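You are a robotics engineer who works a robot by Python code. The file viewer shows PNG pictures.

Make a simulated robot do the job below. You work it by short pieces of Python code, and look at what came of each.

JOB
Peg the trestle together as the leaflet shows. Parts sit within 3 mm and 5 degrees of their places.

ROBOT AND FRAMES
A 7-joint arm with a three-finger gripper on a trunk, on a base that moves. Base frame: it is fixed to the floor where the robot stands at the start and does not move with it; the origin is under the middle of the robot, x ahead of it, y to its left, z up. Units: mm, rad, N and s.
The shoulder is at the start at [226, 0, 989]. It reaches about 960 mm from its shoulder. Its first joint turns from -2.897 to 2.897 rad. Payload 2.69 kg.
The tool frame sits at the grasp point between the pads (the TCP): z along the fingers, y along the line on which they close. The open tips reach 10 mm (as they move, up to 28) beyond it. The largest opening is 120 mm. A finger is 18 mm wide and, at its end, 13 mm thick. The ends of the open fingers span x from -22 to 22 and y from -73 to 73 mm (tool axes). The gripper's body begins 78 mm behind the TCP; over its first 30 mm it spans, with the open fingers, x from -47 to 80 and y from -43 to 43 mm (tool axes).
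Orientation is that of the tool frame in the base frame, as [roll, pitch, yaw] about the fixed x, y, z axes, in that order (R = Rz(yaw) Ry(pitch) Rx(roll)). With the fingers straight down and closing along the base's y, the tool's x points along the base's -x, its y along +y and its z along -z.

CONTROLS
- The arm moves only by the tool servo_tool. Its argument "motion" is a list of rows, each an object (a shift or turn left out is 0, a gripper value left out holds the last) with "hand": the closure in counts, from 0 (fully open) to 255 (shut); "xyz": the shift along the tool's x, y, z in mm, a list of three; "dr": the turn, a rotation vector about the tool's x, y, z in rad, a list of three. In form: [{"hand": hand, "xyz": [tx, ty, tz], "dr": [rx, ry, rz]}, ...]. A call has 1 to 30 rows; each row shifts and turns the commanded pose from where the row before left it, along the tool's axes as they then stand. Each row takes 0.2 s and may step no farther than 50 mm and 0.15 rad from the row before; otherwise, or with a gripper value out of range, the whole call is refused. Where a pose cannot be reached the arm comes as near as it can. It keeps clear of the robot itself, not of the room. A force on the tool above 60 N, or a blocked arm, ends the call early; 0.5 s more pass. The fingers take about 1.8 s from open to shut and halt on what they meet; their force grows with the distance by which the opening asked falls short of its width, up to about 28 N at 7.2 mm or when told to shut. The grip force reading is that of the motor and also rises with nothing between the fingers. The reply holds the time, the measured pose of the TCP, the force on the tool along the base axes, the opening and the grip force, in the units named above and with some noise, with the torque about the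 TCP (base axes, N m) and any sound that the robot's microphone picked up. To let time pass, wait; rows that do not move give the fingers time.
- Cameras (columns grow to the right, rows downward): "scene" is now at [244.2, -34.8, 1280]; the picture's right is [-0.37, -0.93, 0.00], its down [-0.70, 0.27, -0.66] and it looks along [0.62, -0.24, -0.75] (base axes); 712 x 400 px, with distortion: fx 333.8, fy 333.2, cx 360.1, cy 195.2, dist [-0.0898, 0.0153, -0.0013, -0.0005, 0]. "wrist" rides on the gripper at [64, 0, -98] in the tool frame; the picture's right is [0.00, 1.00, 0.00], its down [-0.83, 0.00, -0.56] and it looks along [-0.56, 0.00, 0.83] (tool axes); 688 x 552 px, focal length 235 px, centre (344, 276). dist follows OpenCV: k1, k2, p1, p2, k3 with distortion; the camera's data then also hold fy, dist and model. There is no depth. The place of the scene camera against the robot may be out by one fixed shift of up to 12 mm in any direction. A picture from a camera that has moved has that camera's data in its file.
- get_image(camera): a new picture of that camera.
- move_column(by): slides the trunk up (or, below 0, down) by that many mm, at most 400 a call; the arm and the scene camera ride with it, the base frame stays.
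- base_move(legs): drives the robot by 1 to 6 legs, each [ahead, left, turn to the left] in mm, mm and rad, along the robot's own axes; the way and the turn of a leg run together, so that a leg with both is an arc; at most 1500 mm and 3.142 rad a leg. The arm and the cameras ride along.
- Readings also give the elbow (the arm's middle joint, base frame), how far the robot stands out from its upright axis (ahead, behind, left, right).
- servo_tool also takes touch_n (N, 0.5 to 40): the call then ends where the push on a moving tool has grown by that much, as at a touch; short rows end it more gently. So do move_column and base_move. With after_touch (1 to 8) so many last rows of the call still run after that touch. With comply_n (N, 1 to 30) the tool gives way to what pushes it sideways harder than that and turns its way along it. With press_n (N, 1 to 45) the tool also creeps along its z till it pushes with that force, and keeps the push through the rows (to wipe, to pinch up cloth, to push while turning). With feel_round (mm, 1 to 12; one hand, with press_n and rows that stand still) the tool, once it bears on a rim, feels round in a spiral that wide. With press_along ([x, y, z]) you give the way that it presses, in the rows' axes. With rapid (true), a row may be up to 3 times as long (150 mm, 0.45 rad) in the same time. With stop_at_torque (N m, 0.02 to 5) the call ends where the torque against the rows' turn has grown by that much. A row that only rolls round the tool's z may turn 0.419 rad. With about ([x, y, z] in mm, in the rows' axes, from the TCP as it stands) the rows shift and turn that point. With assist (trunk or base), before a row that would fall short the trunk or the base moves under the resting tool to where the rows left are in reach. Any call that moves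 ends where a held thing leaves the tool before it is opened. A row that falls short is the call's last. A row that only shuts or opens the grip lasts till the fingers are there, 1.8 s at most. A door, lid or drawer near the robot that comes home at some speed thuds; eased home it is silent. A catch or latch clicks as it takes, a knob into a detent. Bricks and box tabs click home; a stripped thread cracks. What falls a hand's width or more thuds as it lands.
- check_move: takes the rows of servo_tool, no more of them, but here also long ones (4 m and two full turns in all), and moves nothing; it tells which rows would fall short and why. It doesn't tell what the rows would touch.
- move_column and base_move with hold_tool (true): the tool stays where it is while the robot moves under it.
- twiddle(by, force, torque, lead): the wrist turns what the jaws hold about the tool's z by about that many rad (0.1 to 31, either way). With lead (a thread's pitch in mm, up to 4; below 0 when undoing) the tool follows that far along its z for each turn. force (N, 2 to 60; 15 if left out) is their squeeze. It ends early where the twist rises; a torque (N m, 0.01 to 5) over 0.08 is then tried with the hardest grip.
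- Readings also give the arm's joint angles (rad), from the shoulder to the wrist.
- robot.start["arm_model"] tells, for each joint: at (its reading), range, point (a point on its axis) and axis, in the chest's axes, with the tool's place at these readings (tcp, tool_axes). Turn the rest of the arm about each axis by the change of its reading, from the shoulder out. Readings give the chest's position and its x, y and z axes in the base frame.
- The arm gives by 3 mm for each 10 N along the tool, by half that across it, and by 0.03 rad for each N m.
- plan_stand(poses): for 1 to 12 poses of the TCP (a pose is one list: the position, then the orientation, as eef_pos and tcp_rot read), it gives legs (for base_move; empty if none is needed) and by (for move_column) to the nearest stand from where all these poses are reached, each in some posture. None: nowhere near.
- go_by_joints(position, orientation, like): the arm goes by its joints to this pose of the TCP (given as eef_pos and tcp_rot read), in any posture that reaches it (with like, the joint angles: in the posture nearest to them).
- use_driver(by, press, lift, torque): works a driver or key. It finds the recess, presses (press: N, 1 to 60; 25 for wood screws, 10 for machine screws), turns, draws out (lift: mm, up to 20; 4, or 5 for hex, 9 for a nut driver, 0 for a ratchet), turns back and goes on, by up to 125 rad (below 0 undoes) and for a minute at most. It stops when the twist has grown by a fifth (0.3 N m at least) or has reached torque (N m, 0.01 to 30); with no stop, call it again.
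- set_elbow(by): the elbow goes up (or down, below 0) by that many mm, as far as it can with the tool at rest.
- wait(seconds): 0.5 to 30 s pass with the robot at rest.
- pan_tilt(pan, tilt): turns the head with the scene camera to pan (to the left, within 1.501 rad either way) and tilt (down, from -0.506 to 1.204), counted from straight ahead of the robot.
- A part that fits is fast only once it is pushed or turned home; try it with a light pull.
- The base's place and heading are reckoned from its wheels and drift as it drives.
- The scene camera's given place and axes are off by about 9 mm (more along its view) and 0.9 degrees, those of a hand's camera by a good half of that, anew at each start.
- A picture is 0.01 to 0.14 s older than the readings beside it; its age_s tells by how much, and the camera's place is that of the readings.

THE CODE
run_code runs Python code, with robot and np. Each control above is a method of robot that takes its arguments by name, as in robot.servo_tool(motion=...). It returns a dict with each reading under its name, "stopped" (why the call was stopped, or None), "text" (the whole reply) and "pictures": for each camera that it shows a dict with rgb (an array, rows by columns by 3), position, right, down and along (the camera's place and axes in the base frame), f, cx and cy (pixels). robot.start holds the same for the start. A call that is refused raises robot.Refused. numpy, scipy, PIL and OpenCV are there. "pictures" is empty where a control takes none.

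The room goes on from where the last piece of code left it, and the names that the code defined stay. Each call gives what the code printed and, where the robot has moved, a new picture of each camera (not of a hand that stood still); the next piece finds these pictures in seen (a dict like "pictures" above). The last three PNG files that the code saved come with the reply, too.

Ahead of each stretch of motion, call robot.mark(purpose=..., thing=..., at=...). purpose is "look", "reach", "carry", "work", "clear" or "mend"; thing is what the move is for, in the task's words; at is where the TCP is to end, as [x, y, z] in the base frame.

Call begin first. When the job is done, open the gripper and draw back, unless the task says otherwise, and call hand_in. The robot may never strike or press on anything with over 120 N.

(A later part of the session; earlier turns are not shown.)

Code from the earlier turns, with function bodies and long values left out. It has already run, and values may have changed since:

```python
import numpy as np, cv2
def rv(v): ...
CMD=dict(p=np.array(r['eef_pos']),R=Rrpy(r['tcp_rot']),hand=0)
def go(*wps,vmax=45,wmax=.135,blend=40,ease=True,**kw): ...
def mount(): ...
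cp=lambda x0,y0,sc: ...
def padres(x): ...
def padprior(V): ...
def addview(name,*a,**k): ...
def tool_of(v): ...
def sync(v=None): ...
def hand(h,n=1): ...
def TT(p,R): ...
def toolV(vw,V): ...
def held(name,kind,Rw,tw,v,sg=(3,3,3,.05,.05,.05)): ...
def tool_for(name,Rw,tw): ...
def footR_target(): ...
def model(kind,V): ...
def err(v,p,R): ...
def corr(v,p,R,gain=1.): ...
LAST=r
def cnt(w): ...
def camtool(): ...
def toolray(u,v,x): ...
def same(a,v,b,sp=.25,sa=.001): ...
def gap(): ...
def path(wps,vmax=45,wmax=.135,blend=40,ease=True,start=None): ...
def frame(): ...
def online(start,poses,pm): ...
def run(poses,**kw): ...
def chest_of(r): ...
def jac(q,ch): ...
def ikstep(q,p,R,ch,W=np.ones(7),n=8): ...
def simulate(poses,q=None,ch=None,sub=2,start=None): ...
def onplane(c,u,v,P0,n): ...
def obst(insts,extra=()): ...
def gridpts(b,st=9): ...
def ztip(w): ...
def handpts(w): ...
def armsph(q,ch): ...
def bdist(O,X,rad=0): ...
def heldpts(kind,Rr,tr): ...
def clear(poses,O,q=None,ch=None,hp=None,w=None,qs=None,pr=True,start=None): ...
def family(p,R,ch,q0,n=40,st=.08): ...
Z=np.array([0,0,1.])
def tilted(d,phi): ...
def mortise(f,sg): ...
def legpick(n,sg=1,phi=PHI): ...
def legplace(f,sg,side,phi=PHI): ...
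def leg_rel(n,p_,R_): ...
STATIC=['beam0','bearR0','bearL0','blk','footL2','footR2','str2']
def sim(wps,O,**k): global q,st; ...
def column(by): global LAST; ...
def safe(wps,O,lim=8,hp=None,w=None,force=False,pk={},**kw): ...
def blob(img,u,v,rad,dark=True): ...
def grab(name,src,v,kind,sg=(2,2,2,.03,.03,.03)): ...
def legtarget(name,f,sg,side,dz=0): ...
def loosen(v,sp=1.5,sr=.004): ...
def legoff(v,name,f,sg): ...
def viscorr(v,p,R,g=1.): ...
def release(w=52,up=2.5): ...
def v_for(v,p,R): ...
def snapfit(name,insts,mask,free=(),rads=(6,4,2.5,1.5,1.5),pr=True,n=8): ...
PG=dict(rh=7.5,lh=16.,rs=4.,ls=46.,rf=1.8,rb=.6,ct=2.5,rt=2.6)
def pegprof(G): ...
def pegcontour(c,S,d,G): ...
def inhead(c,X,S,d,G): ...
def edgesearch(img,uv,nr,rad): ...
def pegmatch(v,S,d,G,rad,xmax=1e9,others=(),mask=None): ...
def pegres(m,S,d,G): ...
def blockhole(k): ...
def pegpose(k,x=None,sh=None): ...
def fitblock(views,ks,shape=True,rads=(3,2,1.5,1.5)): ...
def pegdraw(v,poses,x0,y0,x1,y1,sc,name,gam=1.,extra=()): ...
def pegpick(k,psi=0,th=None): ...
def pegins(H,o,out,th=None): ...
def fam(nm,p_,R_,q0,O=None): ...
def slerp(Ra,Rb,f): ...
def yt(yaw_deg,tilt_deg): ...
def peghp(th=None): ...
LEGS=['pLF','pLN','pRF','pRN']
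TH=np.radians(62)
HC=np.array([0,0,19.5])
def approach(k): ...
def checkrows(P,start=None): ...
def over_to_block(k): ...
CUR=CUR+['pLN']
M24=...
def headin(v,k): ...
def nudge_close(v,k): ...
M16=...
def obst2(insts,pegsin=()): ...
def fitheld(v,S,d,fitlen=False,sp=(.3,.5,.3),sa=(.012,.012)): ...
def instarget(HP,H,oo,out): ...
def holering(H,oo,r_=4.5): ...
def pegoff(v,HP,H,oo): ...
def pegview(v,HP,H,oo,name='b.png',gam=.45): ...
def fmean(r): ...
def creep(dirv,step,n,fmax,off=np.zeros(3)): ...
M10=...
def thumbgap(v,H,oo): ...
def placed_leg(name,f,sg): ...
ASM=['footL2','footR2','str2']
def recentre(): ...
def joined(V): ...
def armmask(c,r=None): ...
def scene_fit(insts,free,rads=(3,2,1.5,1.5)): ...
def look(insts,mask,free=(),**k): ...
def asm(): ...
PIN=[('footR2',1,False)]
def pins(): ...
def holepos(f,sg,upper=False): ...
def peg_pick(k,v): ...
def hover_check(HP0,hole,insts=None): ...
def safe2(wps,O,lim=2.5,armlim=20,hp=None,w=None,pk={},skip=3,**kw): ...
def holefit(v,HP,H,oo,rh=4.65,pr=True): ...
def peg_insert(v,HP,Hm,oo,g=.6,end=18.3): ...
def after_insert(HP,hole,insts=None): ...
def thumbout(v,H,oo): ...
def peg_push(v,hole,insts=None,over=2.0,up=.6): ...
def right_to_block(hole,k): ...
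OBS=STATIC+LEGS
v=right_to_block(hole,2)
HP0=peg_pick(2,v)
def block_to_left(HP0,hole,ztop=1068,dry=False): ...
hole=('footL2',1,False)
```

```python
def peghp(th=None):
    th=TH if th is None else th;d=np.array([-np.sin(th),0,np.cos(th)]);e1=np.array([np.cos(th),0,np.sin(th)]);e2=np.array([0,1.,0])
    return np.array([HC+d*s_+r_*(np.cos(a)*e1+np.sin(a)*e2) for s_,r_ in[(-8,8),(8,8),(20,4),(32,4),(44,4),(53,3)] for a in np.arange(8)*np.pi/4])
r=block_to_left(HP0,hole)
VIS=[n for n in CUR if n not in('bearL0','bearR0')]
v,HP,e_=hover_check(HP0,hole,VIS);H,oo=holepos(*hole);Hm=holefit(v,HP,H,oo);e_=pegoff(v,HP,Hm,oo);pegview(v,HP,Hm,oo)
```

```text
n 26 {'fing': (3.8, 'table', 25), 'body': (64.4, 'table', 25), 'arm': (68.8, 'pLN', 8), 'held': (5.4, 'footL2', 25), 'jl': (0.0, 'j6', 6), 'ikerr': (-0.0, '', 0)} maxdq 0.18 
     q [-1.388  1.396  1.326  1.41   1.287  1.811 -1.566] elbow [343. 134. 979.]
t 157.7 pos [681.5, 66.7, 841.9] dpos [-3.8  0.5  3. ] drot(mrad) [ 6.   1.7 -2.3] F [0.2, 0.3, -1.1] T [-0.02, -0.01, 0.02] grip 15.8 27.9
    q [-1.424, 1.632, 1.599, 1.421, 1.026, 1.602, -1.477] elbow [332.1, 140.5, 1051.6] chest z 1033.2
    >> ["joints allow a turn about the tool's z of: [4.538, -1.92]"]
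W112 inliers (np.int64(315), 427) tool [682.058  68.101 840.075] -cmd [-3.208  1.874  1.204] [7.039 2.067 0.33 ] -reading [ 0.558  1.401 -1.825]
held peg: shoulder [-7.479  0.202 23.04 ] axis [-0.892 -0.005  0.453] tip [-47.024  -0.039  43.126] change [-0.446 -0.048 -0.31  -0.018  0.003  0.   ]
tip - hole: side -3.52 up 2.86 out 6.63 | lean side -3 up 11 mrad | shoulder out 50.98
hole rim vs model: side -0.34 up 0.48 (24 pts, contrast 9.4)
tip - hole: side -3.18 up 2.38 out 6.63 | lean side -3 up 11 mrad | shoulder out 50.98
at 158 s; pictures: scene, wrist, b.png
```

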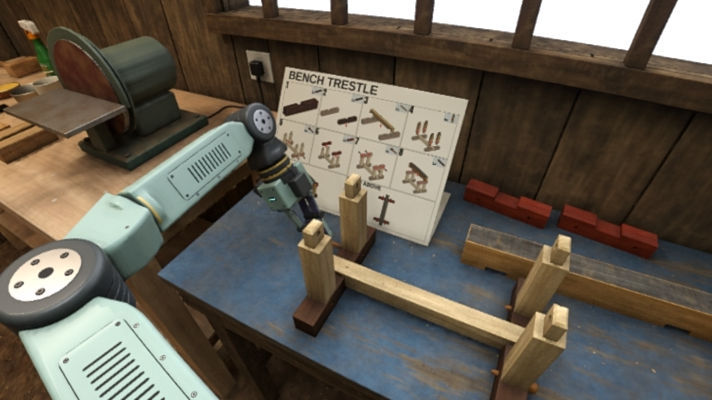

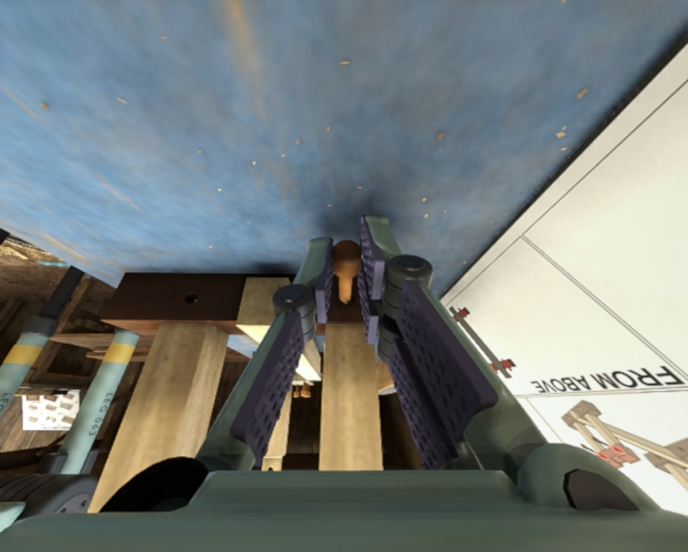

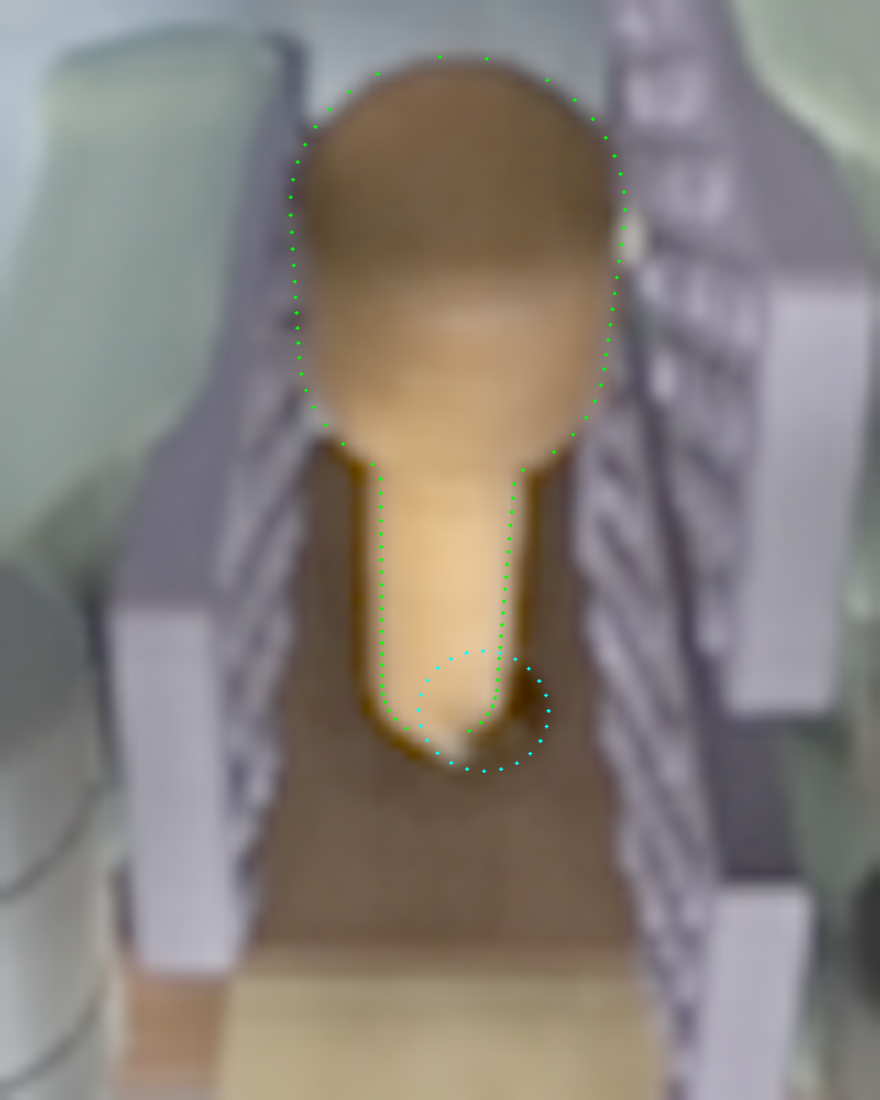

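```python
def peg_align(v,HP,Hm,oo,out_to=4,g=.6,gain=1.):
    t,R=tool_of(v);tipt=HP[0]+HP[1]*PG['ls'];tip=t+R@tipt;d=R@HP[1];out=(tip-Hm)@oo;lat=(tip-Hm)-out*oo
    dR=rv(g*np.cross(d,-oo));p1=CMD['p']+(R@tipt-dR@R@tipt)-gain*lat-oo*(out-out_to)
    return go((p1,dR@CMD['R']),vmax=2.5,ease=1.)
def hover_check(HP0,hole,insts=None,sa=.006):
    v=look(insts or CUR,M16,free=ASM,n=12);HP=fitheld(v,*HP0,sa=(sa,.012));H,oo=holepos(*hole);Hm=holefit(v,HP,H,oo);e_=pegoff(v,HP,Hm,oo);pegview(v,HP,Hm,oo);return v,HP,Hm,e_
PG['ls']=45.3
HP=fitheld(v,*HP0,sa=(.006,.012));pegoff(v,HP,Hm,oo)
peg_align(v,HP,Hm,oo,4,gain=.85)
v,HP,Hm,e_=hover_check(HP0,hole,VIS)
```

```text
held peg: shoulder [-7.397  0.211 22.974] axis [-0.886 -0.005  0.464] tip [-47.534  -0.024  43.976] change [-0.364 -0.039 -0.376 -0.006  0.003  0.   ]
tip - hole: side -3.17 up 1.86 out 5.79 | lean side -3 up -1 mrad | shoulder out 51.09
t 158.4 pos [685.2, 65.3, 839.2] dpos [-2.5  1.1  2. ] drot(mrad) [ 6.6  1.7 -3.9] F [-0.9, 0.2, 0.1] T [-0.05, -0.01, 0.02] grip 15.8 27.8
    q [-1.415, 1.63, 1.6, 1.415, 1.028, 1.599, -1.478] elbow [335.2, 137.3, 1051.9] chest z 1033.2
    >> ["joints allow a turn about the tool's z of: [4.538, -1.92]"]
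W113 inliers (np.int64(291), 441) tool [684.656  66.365 837.209] -cmd [-3.011  2.157 -0.041] [6.176 5.025 0.886] -reading [-0.544  1.065 -1.991]
held peg: shoulder [-7.393  0.228 23.006] axis [-0.886 -0.005  0.463] tip [-47.539   0.023  43.992] change [-0.36  -0.022 -0.344 -0.006  0.003  0.   ]
hole rim vs model: side -0.69 up 0.94 (26 pts, contrast 2.8)
tip - hole: side 0.15 up -1.37 out 4.38 | lean side -0 up 1 mrad | shoulder out 49.68
at 158 s; pictures: scene, wrist, b.png
```

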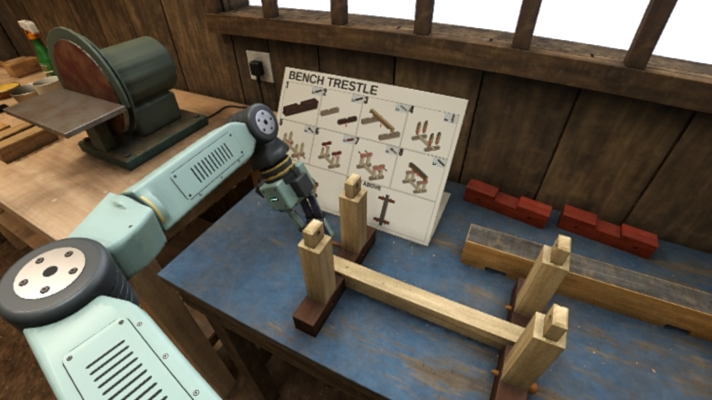

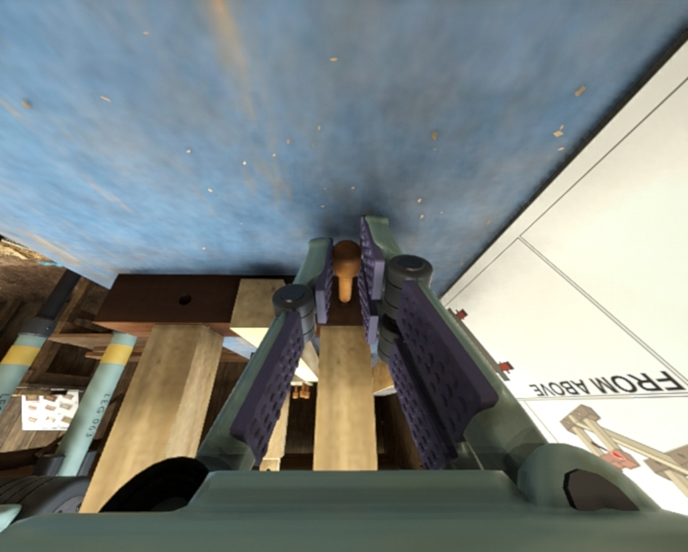

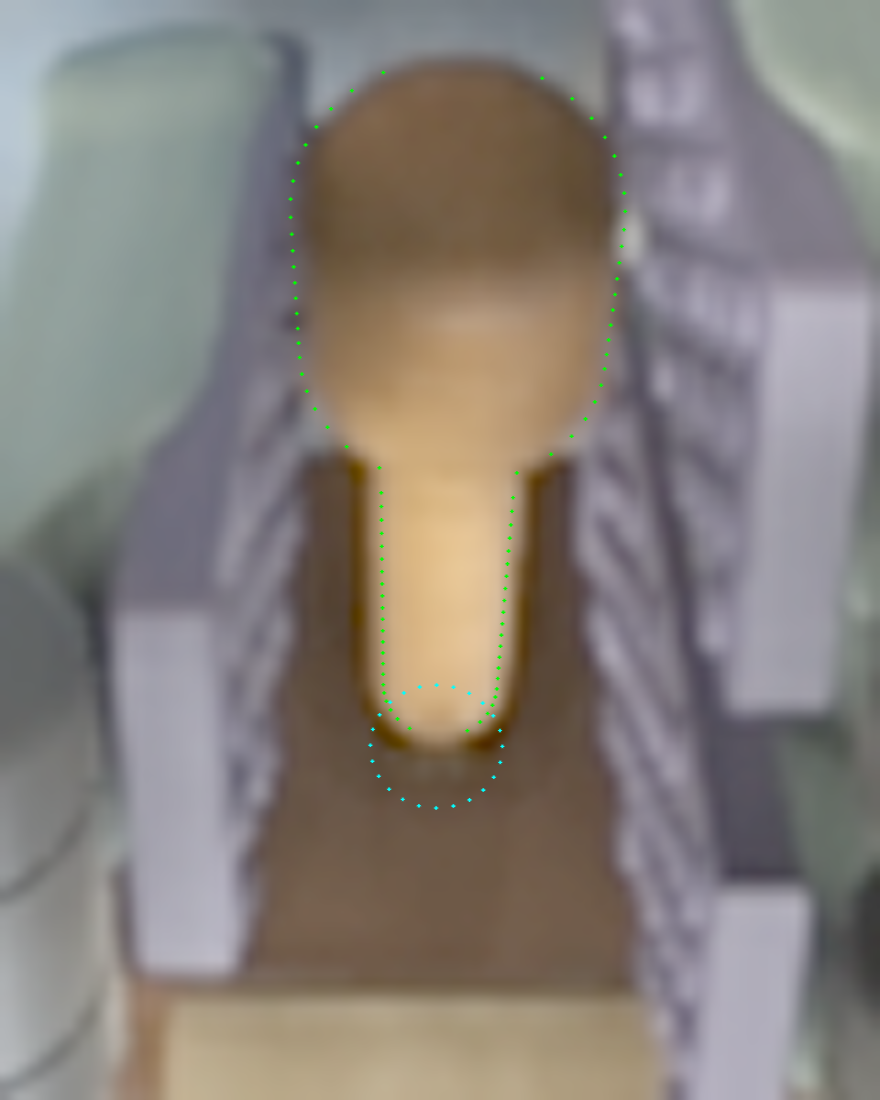

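```python
H,oo=holepos(*hole);Hm=H+np.cross(oo,Z)*(-.3)+Z*.3;pegoff(v,HP,Hm,oo)
robot.mark(purpose='work',thing='peg',at=instarget(HP,H,oo,18)[0].round().tolist())
r=peg_insert(v,HP,Hm,oo)
v,sout=after_insert(HP,hole,VIS);pegview(v,HP,Hm,oo);asm()
```

```text
tip - hole: side -0.24 up -0.73 out 4.38 | lean side -0 up 1 mrad | shoulder out 49.68
t 160.8 pos [682.3, 33.7, 840.2] dpos [-2.5  0.8  2.2] drot(mrad) [ 6.   1.7 -4.2] F [0.1, 0.4, -0.4] T [0.01, -0.03, -0.03] grip 15.8 28.3
    q [-1.428, 1.635, 1.599, 1.518, 1.025, 1.553, -1.557] elbow [332.2, 137.7, 1056.8] chest z 1033.2
    >> ["joints allow a turn about the tool's z of: [4.712, -1.745]"]
W114 inliers (np.int64(284), 422) tool [682.299  35.287 838.251] -cmd [-2.544  2.342  0.232] [8.287 1.153 0.242] -reading [-0.001  1.587 -1.949]
tip - hole: side 0.05 up 0.42 out -26.88 | lean side -1 up -2 mrad | shoulder out 18.42
frame: ('footL2', [617.35, -14.246, -0.097]) ('footR2', [584.297, -332.826, -0.104]) ('str2', [600.791, -173.702, 1.468])
at 161 s; pictures: scene, wrist, b.png
```

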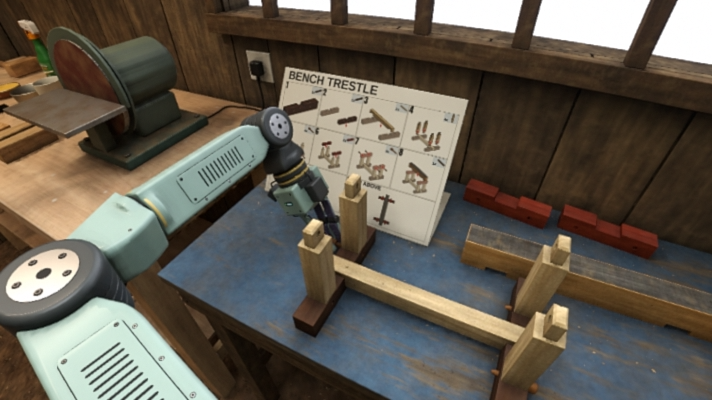

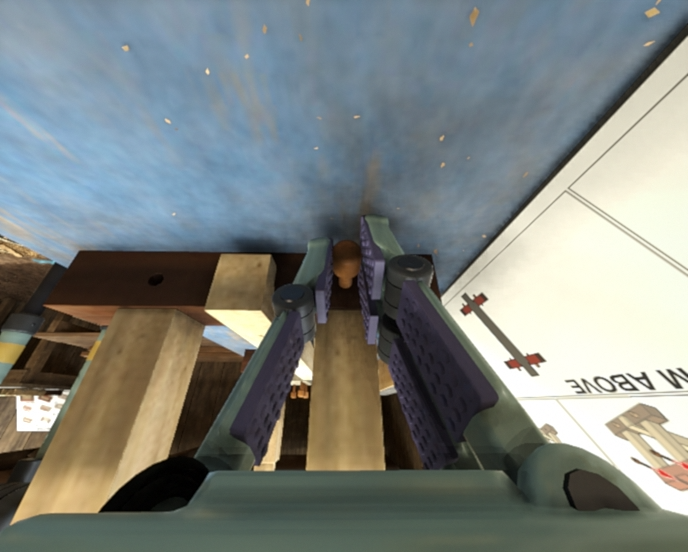

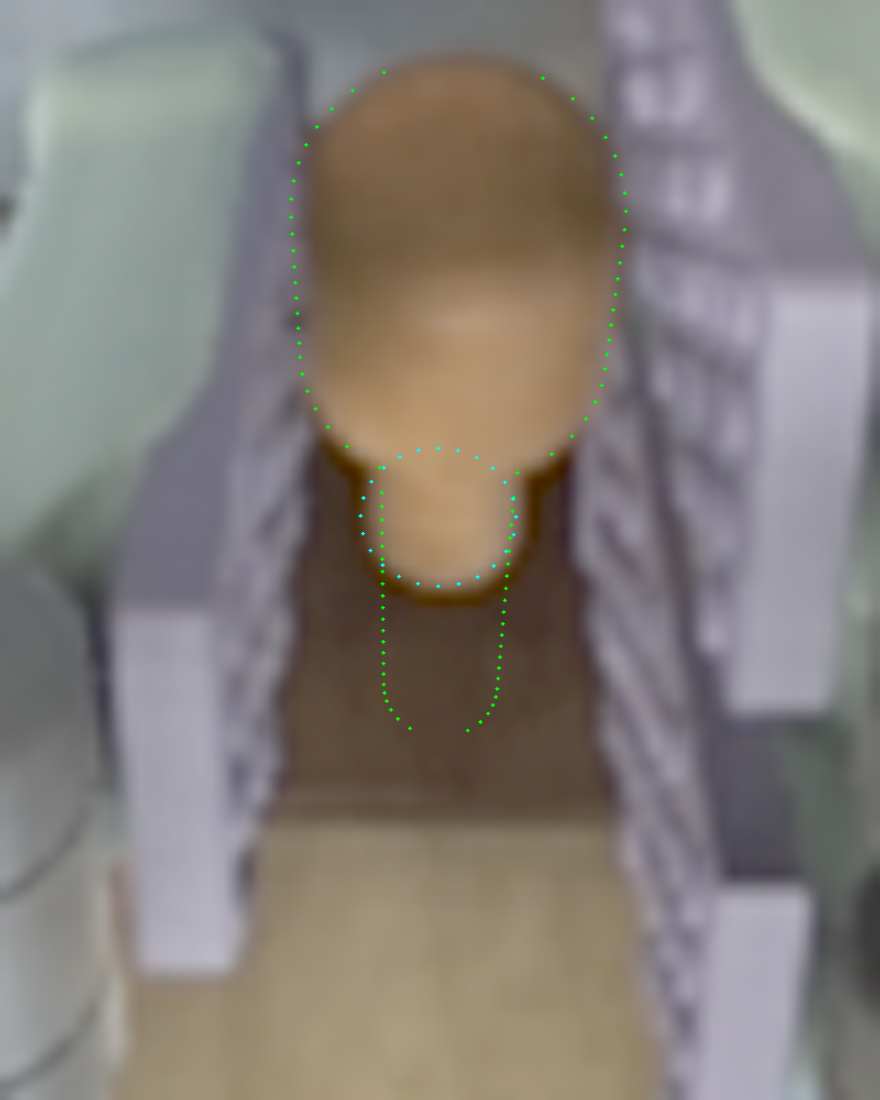

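```python
import inspect
robot.mark(purpose='work',thing='peg',at=(holepos(*hole)[0]+holepos(*hole)[1]*25).round().tolist())
v,g,F=peg_push(v,hole,VIS,over=0.5);print(g,F);asm()
```

```text
t 164.0 pos [693.8, 32.0, 841.1] dpos [-2.6 -0.7  2.5] drot(mrad) [4.8 0.1 0.7] F [0.2, 0.1, -1.1] T [0.01, -0.02, 0.01] grip 9.2 0.0
    q [-1.393, 1.637, 1.6, 1.475, 1.019, 1.557, -1.55] elbow [341.9, 135.0, 1055.2] chest z 1033.2
    >> ['mean force: [0.26, 0.07, -0.07]', "joints allow a turn about the tool's z of: [4.538, -1.92]"]
push force 0.1
W115 inliers (np.int64(301), 435) tool [695.007  35.147 839.678] -cmd [-1.364  2.468  1.059] [6.521 0.306 2.766] -reading [ 1.207  3.147 -1.422]
thumb corner: side 0.8 up -1.7 out 16.5
t 164.7 pos [694.5, 32.8, 840.2] dpos [-1.7  1.4  1.6] drot(mrad) [4.8 0.1 0.7] F [-0.2, 0.6, -0.2] T [-0.02, -0.02, -0.02] grip 9.2 0.1
    q [-1.395, 1.635, 1.602, 1.48, 1.021, 1.553, -1.553] elbow [341.9, 135.0, 1055.2] chest z 1033.2
    >> ['mean force: [0.31, 0.24, 0.61]', "joints allow a turn about the tool's z of: [4.538, -1.92]"]
push force 0.3
W116 inliers (np.int64(294), 440) tool [694.523  34.028 838.75 ] -cmd [-1.722  2.643  0.131] [6.12 0.55 2.35] -reading [ 0.023  1.228 -1.45 ]
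thumb corner: side 0.2 up -2.6 out 15.8
15.813558671588684 0.26889673275326476
frame: ('footL2', [617.446, -14.916, -0.108]) ('footR2', [584.09, -333.405, -0.103]) ('str2', [600.756, -174.286, 1.467])
at 165 s; pictures: scene, wrist
```

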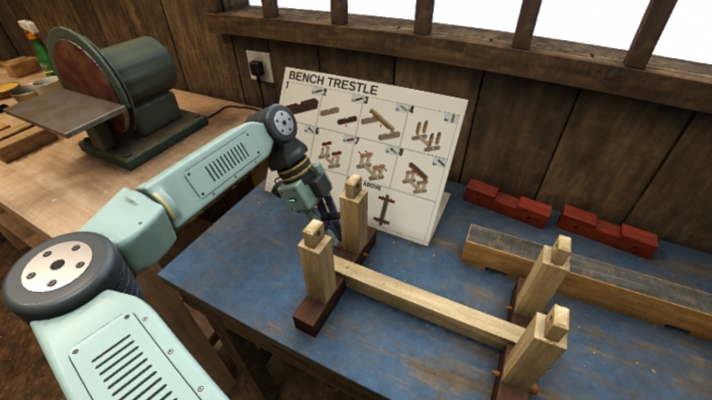

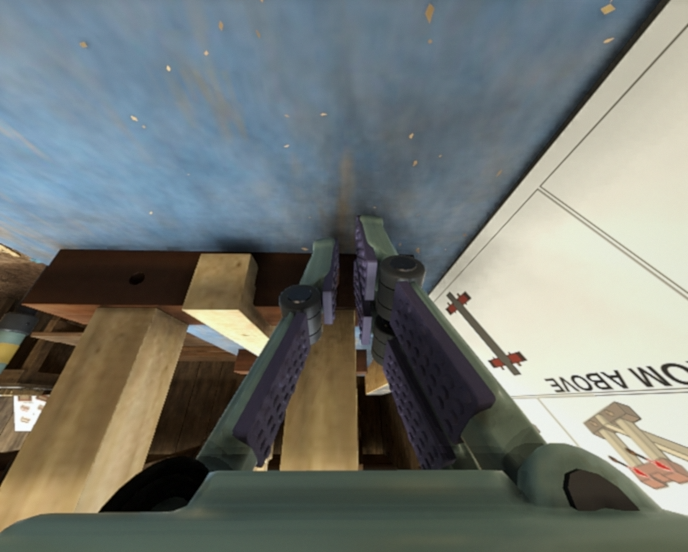

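```python
def left_to_block_wps(hole,k,ztop=1062):
    H,oo=holepos(*hole);p0,R0=CMD['p'],CMD['R']
    w=[(p0+oo*25+Z*8,None),(p0+oo*35+Z*60,None,cnt(24)),(np.r_[(p0+oo*25)[:2]+[-15,0],ztop-35],None)]
    ob=over_to_block(k);ob=[(np.r_[x[0][:2],x[0][2]+(ztop-1062) if i<2 else x[0][2]],)+tuple(x[1:]) for i,x in enumerate(ob)]
    return w+ob
O=obst2(OBS,pins());wps=left_to_block_wps(hole,3);P=path(wps,blend=70,vmax=49,wmax=.147);qs=simulate(P,start=(CMD['p'],CMD['R']))
clear(P[2:],O,qs=qs[2:]);print(len(P))
for a,b in zip(P[::2],qs[::2]): print(a[0].round(),b[0].round(2))
```

```text
n 26 {'fing': (14.8, 'peg3', 25), 'body': (69.6, 'pLF', 0), 'arm': (105.0, 'pLF', 0), 'jl': (0.0, 'j2', 10), 'ikerr': (-0.0, '', 0)} maxdq 0.22 
     q [ 0.808  2.018  1.951  1.824  1.848  1.862 -2.414] elbow [ 450. -472. 1177.]
28
[698.  44. 843.] [-1.39  1.63  1.6   1.43  1.02  1.58 -1.52]
[699.  65. 902.] [-1.37  1.71  1.54  1.34  0.96  1.68 -1.5 ]
[685.  56. 994.] [-1.39  1.83  1.44  1.33  0.86  1.78 -1.55]
[ 634.   15. 1040.] [-1.51  1.93  1.33  1.58  0.81  1.78 -1.62]
[ 567.  -49. 1056.] [-1.66  2.    1.17  1.91  0.78  1.74 -1.68]
[ 540. -129. 1062.] [-1.63  2.06  1.02  2.12  0.76  1.68 -1.72]
[ 533. -218. 1062.] [-1.46  2.16  0.94  2.22  0.76  1.59 -1.74]
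[ 525. -308. 1060.] [-1.08  2.16  0.92  2.25  0.87  1.64 -1.89]
[ 507. -396. 1039.] [-0.67  2.16  1.    2.3   1.07  1.67 -2.09]
[ 483. -484. 1008.] [-0.23  2.16  1.19  2.32  1.33  1.74 -2.27]
[ 458. -570.  974.] [ 0.18  2.16  1.48  2.24  1.55  1.8  -2.36]
[ 432. -654.  936.] [ 0.54  2.12  1.77  2.05  1.71  1.83 -2.43]
[ 414. -712.  908.] [ 0.76  2.04  1.92  1.87  1.82  1.86 -2.42]
[ 410. -724.  903.] [ 0.8   2.02  1.95  1.83  1.84  1.86 -2.41]
at 165 s; pictures: none, as the robot has not moved
```

```python
checkrows(P)
robot.mark(purpose='reach',thing='peg',at=pegpick(3)[0].round().tolist())
safe2(wps,O,pk=dict(blend=70,vmax=49,wmax=.147),skip=2)
v=look(CUR,M24,free=ASM);asm()
```

```text
check: every row is in reach
  n 26 {'fing': (14.8, 'peg3', 25), 'body': (69.6, 'pLF', 0), 'arm': (105.0, 'pLF', 0), 'jl': (0.0, 'j2', 10), 'ikerr': (-0.0, '', 0)} maxdq 0.22 
     q [ 0.808  2.018  1.951  1.824  1.848  1.862 -2.414] elbow [ 450. -472. 1177.]
t 170.7 pos [407.6, -725.9, 901.3] dpos [-1.6  0.3 -0.4] drot(mrad) [2.9 3.1 3.7] F [-1.3, 0.1, -0.1] T [0.01, 0.02, 0.04] grip 24.1 0.0
    q [0.803, 2.002, 1.939, 1.82, 1.855, 1.876, -2.412] elbow [448.5, -473.4, 1175.2] chest z 1033.9
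    >> ["joints allow a turn about the tool's z of: [5.411, -0.524]"]
W117 inliers (np.int64(314), 404) tool [ 408.101 -725.315  900.585] -cmd [-1.14   0.88  -1.111] [5.614 3.572 7.481] -reading [ 0.501  0.585 -0.715]
frame: ('footL2', [617.446, -14.916, -0.108]) ('footR2', [583.598, -333.263, -0.101]) ('str2', [600.756, -174.286, 1.467])
at 171 s; pictures: scene, wrist
```

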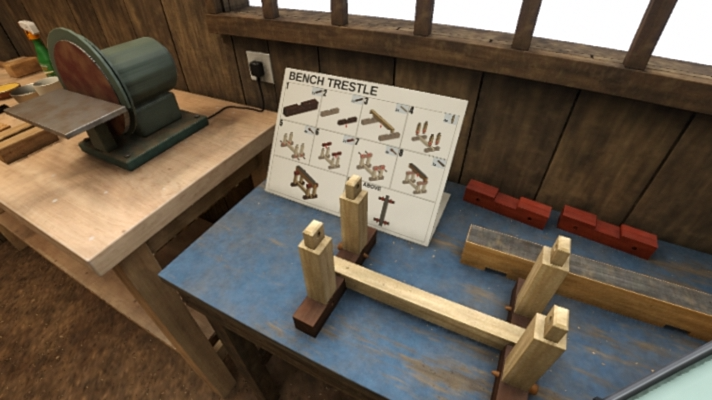

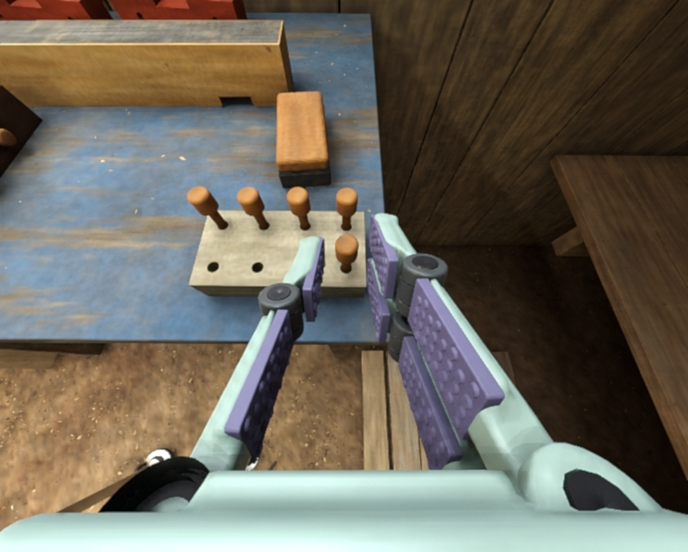

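```python
HP0=peg_pick(3,v);print(HP0,LAST['grip_width'])
hole=('footL2',-1,False)
block_to_left(HP0,hole,dry=True)
```

```text
arm error [-1.14   0.88  -1.111] [5.614 3.572 7.481]
t 171.9 pos [425.6, -729.7, 867.8] dpos [-3.9 -0.9 -2.5] drot(mrad) [0.5 3.4 0.3] F [0.0, -0.3, 0.3] T [-0.01, -0.01, -0.01] grip 24.1 0.0
    q [0.84, 1.953, 2.054, 1.815, 1.972, 1.88, -2.463] elbow [447.3, -487.9, 1151.8] chest z 1033.8
    >> ["joints allow a turn about the tool's z of: [5.411, -0.524]"]
W118 inliers (np.int64(378), 534) tool [ 427.147 -728.828  868.55 ] -cmd [-2.335  0.008 -1.706] [ 1.249  3.754 -0.08 ] -reading [1.547 0.872 0.75 ]
head in tool [ 1.365 -0.975 20.298] axis [-0.885 -0.017  0.464]
t 173.1 pos [429.2, -729.0, 869.8] dpos [-1.6 -0.9 -1.7] drot(mrad) [ 3.5 -4.  -3.6] F [-0.7, 0.1, -0.1] T [0.0, 0.0, -0.02] grip 16.0 27.8
    q [0.838, 1.955, 2.058, 1.817, 1.974, 1.883, -2.459] elbow [448.1, -485.9, 1154.3] chest z 1033.8
    >> ['mean force: [0.31, -0.01, -0.19]', "joints allow a turn about the tool's z of: [5.411, -0.524]"]
W119 inliers (np.int64(381), 531) tool [ 429.256 -727.806  869.15 ] -cmd [-1.526  0.288 -2.301] [ 4.486 -4.091 -0.805] -reading [ 0.056  1.194 -0.65 ]
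head in tool [-0.242  0.286 18.824] axis [-0.889 -0.012  0.458]
(array([-7.353,  0.25 , 22.486]), array([-0.889, -0.008,  0.458])) 16.0
29 [array([ 0. ,  0. , 13.4]), array([ 0.4,  1.3, 37.1]), array([ 5.9, 18.8, 73.6])]
  n 27 {'fing': (3.2, 'table', 26), 'body': (64.5, 'pLN', 26), 'arm': (68.7, 'pLN', 9), 'held': (6.2, 'footL2', 26), 'jl': (0.0, 'j2', 2), 'ikerr': (-0.0, '', 0)} maxdq 0.18 
     q [-1.714  1.359  1.352  1.738  1.257  1.845 -1.578] elbow [228. 144. 966.]
at 173 s; pictures: scene, wrist
```

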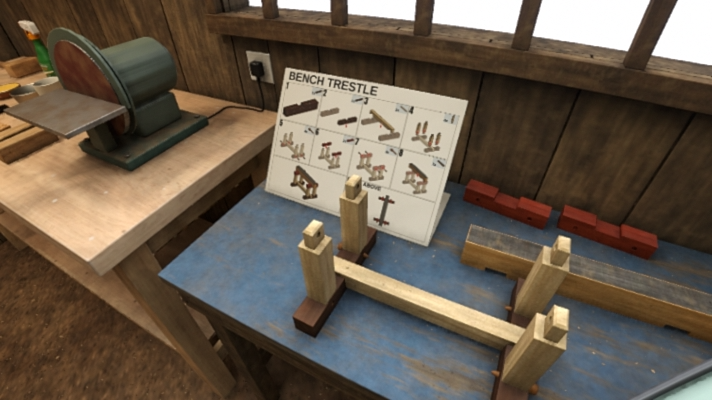

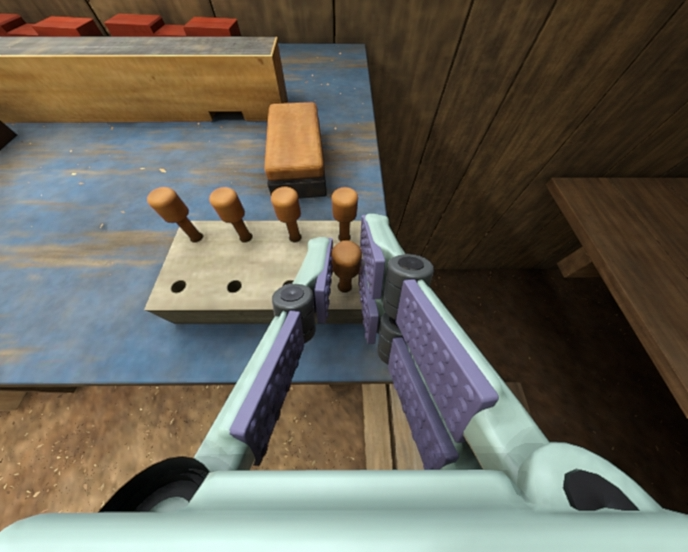

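```python
block_to_left(HP0,hole)
v,HP,Hm,e_=hover_check(HP0,hole,VIS);asm()
```

```text
n 27 {'fing': (3.2, 'table', 26), 'body': (64.5, 'pLN', 26), 'arm': (68.7, 'pLN', 9), 'held': (6.2, 'footL2', 26), 'jl': (0.0, 'j2', 2), 'ikerr': (-0.0, '', 0)} maxdq 0.18 
     q [-1.714  1.359  1.352  1.738  1.257  1.845 -1.578] elbow [228. 144. 966.]
t 179.3 pos [563.5, 79.5, 840.1] dpos [-3.4  0.3  1.9] drot(mrad) [ 6.6 -0.1 -0.3] F [-1.1, 1.3, 0.2] T [0.02, -0.02, -0.04] grip 16.0 27.7
    q [-1.751, 1.644, 1.593, 1.744, 1.037, 1.59, -1.461] elbow [211.7, 148.4, 1061.3] chest z 1033.9
    >> ["joints allow a turn about the tool's z of: [4.538, -1.745]"]
W120 inliers (np.int64(212), 340) tool [565.004  81.824 838.351] -cmd [-1.882  2.629  0.186] [ 5.747 -0.109  1.226] -reading [ 1.504  2.324 -1.749]
held peg: shoulder [-7.75   0.177 22.253] axis [-0.892 -0.002  0.452] tip [-48.148   0.086  42.749] change [-0.397 -0.073 -0.234 -0.006  0.006  0.   ]
hole rim vs model: side -0.08 up -0.99 (25 pts, contrast 4.5)
tip - hole: side -1.97 up 2.28 out 8.62 | lean side 10 up 0 mrad | shoulder out 53.92
frame: ('footL2', [617.466, -15.469, -0.111]) ('footR2', [583.595, -333.62, -0.109]) ('str2', [600.52, -174.532, 1.465])
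at 179 s; pictures: scene, wrist, b.png
```

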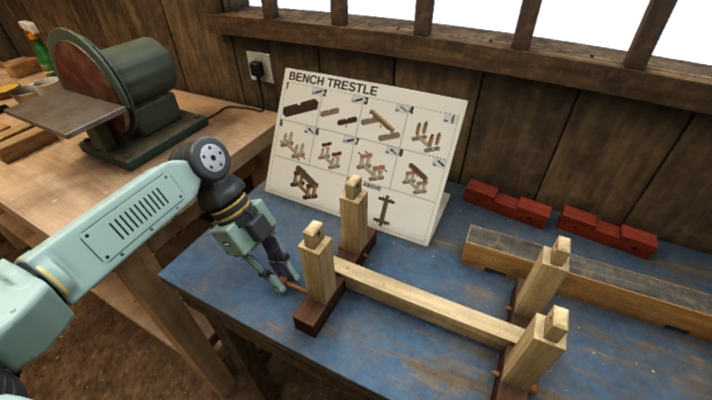

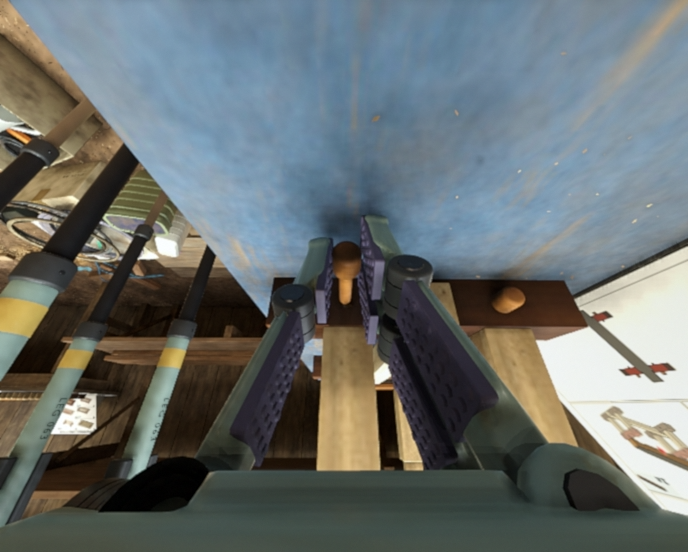

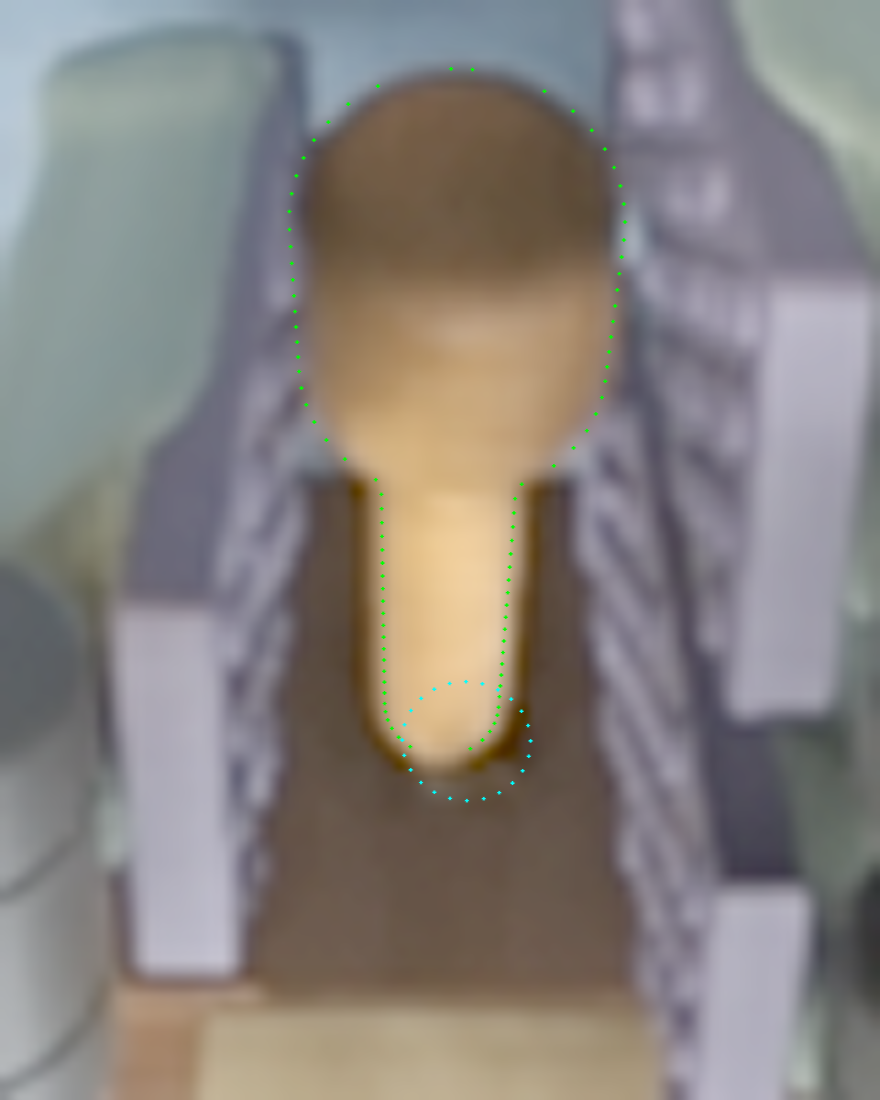

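```python
H,oo=holepos(*hole);Hm=H+Z*.3
peg_align(v,HP,Hm,oo,4,gain=.85)
v,HP,Hm2,e_=hover_check(HP,hole,VIS);H,oo=holepos(*hole);pegoff(v,HP,H+Z*.3,oo)
```

```text
t 180.2 pos [564.1, 74.8, 841.0] dpos [-4.4  0.4  3.7] drot(mrad) [ 6.4 -0.1  5.8] F [0.5, -0.5, 0.2] T [0.0, -0.02, -0.04] grip 16.0 28.3
    q [-1.751, 1.644, 1.593, 1.758, 1.037, 1.583, -1.471] elbow [211.7, 148.4, 1061.3] chest z 1033.9
    >> ["joints allow a turn about the tool's z of: [4.538, -1.745]"]
W121 inliers (np.int64(255), 353) tool [565.325  76.447 839.042] -cmd [-3.16   2.081  1.707] [8.95  3.338 7.275] -reading [ 1.225  1.647 -1.958]
held peg: shoulder [-7.757  0.192 22.191] axis [-0.893 -0.001  0.45 ] tip [-48.219   0.129  42.559] change [-0.007  0.015 -0.061 -0.003  0.001  0.   ]
hole rim hidden
tip - hole: side -1.05 up 2.00 out 3.98 | lean side 11 up 0 mrad | shoulder out 49.28
tip - hole: side -1.05 up 1.70 out 3.98 | lean side 11 up 0 mrad | shoulder out 49.28
at 180 s; pictures: scene, wrist, b.png
```

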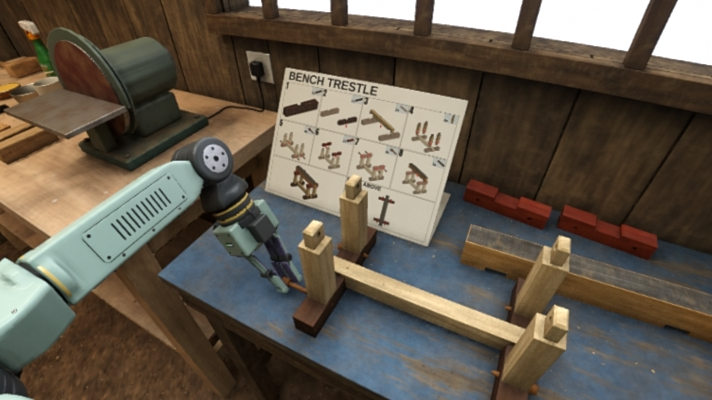

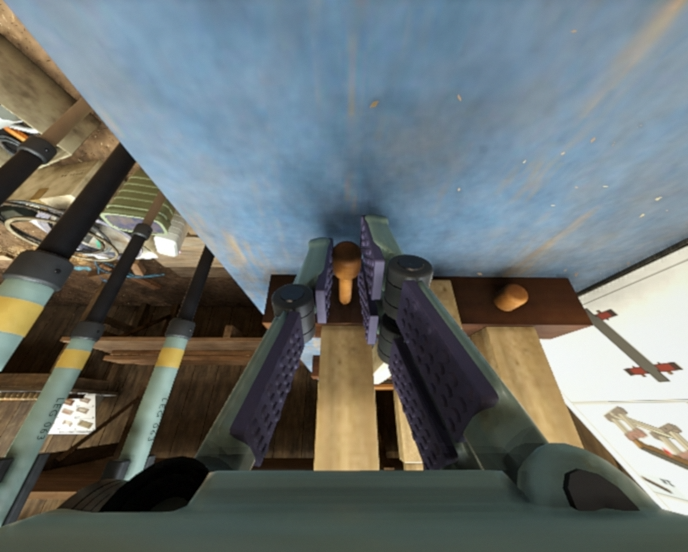

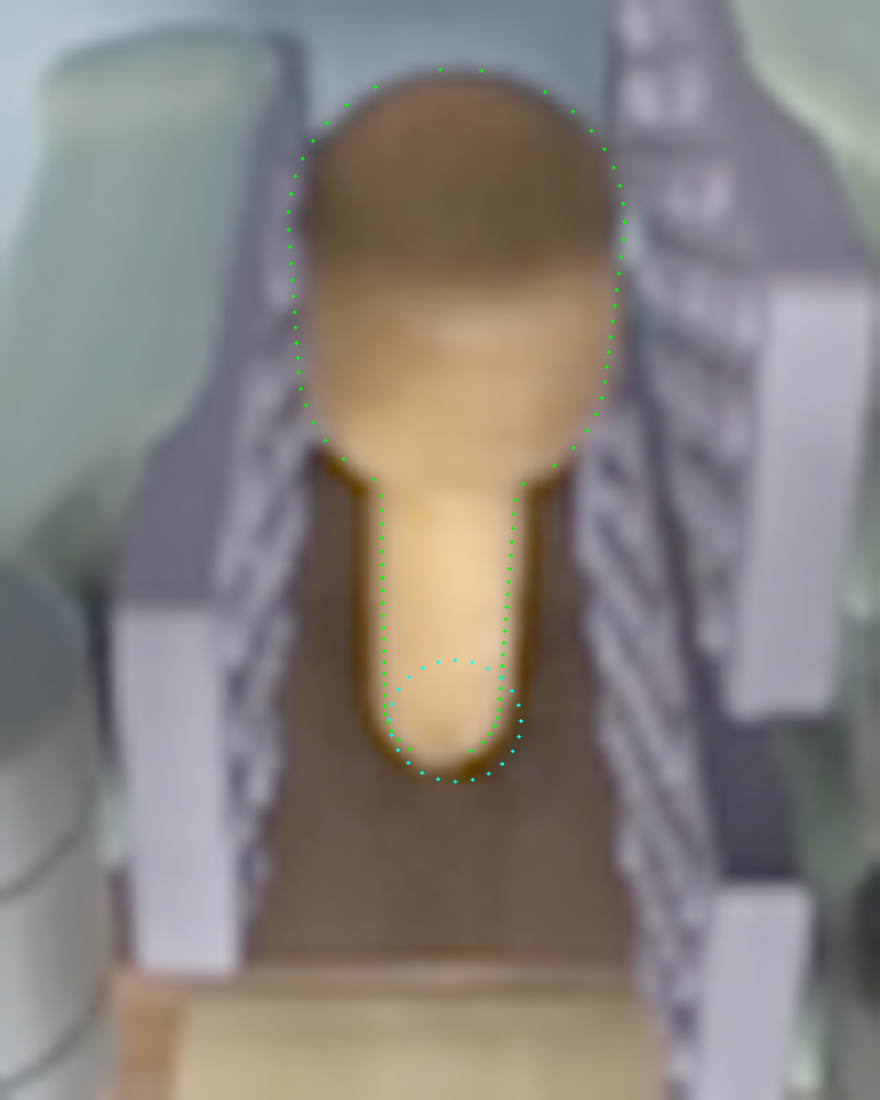

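```python
H2,o2=holepos('footL2',1,False);pegdraw(v,[(H2,-o2)],480,265,545,330,12,'c.png',gam=.6)
robot.mark(purpose='work',thing='peg',at=(CMD['p']-oo*31).round().tolist())
r=peg_insert(v,HP,H+Z*.3,oo);print(r['stopped'])
v,sh=after_insert(HP,hole,VIS);asm()
```

```text
t 182.7 pos [562.9, 43.6, 838.1] dpos [-3.6  0.2  2.4] drot(mrad) [5.2 0.9 4.2] F [-2.0, 1.2, 0.6] T [0.03, -0.01, -0.03] grip 16.0 28.1
    q [-1.756, 1.648, 1.593, 1.85, 1.035, 1.541, -1.538] elbow [212.6, 148.6, 1059.4] chest z 1033.9
    >> ["joints allow a turn about the tool's z of: [4.712, -1.571]"]
None
W122 inliers (np.int64(275), 390) tool [564.492  45.122 836.414] -cmd [-2.018  1.707  0.757] [6.2   0.731 3.674] -reading [ 1.592  1.522 -1.686]
tip - hole: side 0.53 up -0.50 out -27.35 | lean side 0 up 3 mrad | shoulder out 17.95
frame: ('footL2', [617.748, -16.022, -0.111]) ('footR2', [583.464, -334.18, -0.113]) ('str2', [600.571, -175.072, 1.463])
at 183 s; pictures: scene, wrist, c.png
```

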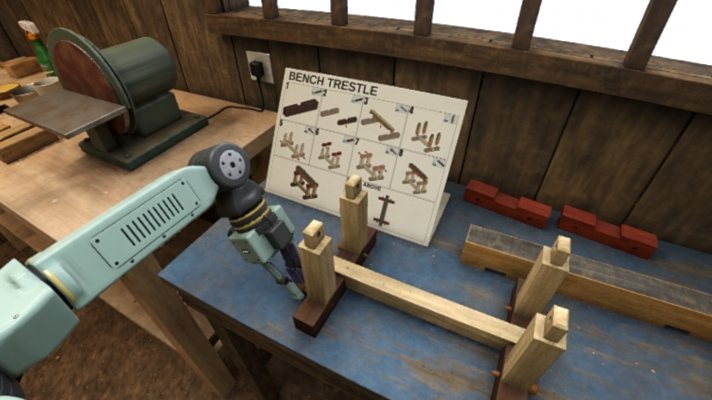

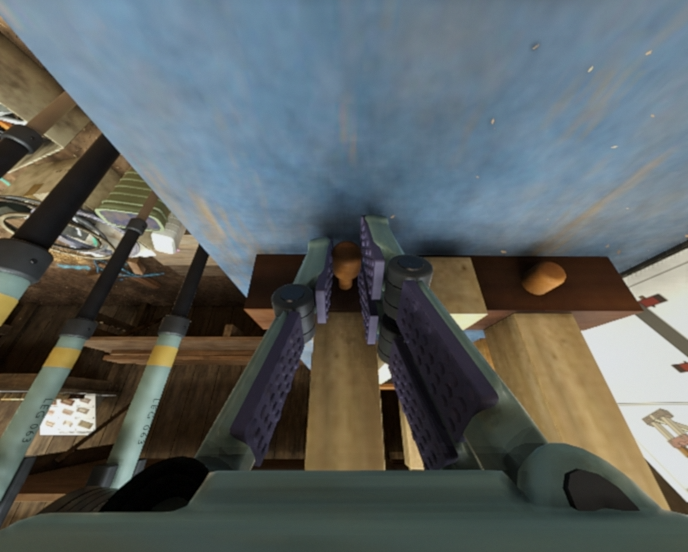

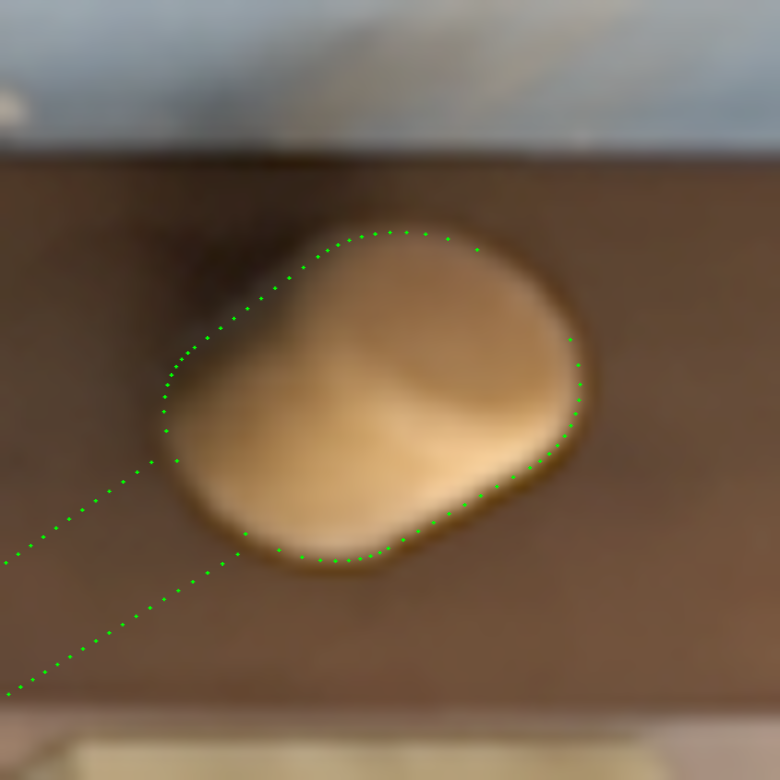

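```python
robot.mark(purpose='work',thing='peg',at=(holepos(*hole)[0]+holepos(*hole)[1]*25).round().tolist())
v,g,F=peg_push(v,hole,VIS,over=0.5);print(g,F);asm()
```

```text
t 185.7 pos [575.8, 43.7, 838.0] dpos [-2.3  0.3  1.7] drot(mrad) [6.3 1.6 1.7] F [-0.1, 3.6, 0.0] T [0.08, 0.02, -0.08] grip 9.1 0.1
    q [-1.721, 1.651, 1.599, 1.815, 1.031, 1.539, -1.536] elbow [226.2, 149.7, 1061.5] chest z 1033.9
    >> ['mean force: [-0.26, 2.58, -0.28]', "joints allow a turn about the tool's z of: [4.712, -1.571]"]
push force 2.5
W123 inliers (np.int64(264), 363) tool [576.133  45.893 836.922] -cmd [-1.947  2.489  0.666] [7.561 2.305 4.026] -reading [ 0.333  2.193 -1.078]
thumb corner: side 0.6 up -4.7 out 16.4
16.416195982459964 2.5355603214224653
frame: ('footL2', [617.401, -16.212, -0.112]) ('footR2', [583.403, -334.394, -0.112]) ('str2', [600.231, -175.336, 1.464])
at 186 s; pictures: scene, wrist
```

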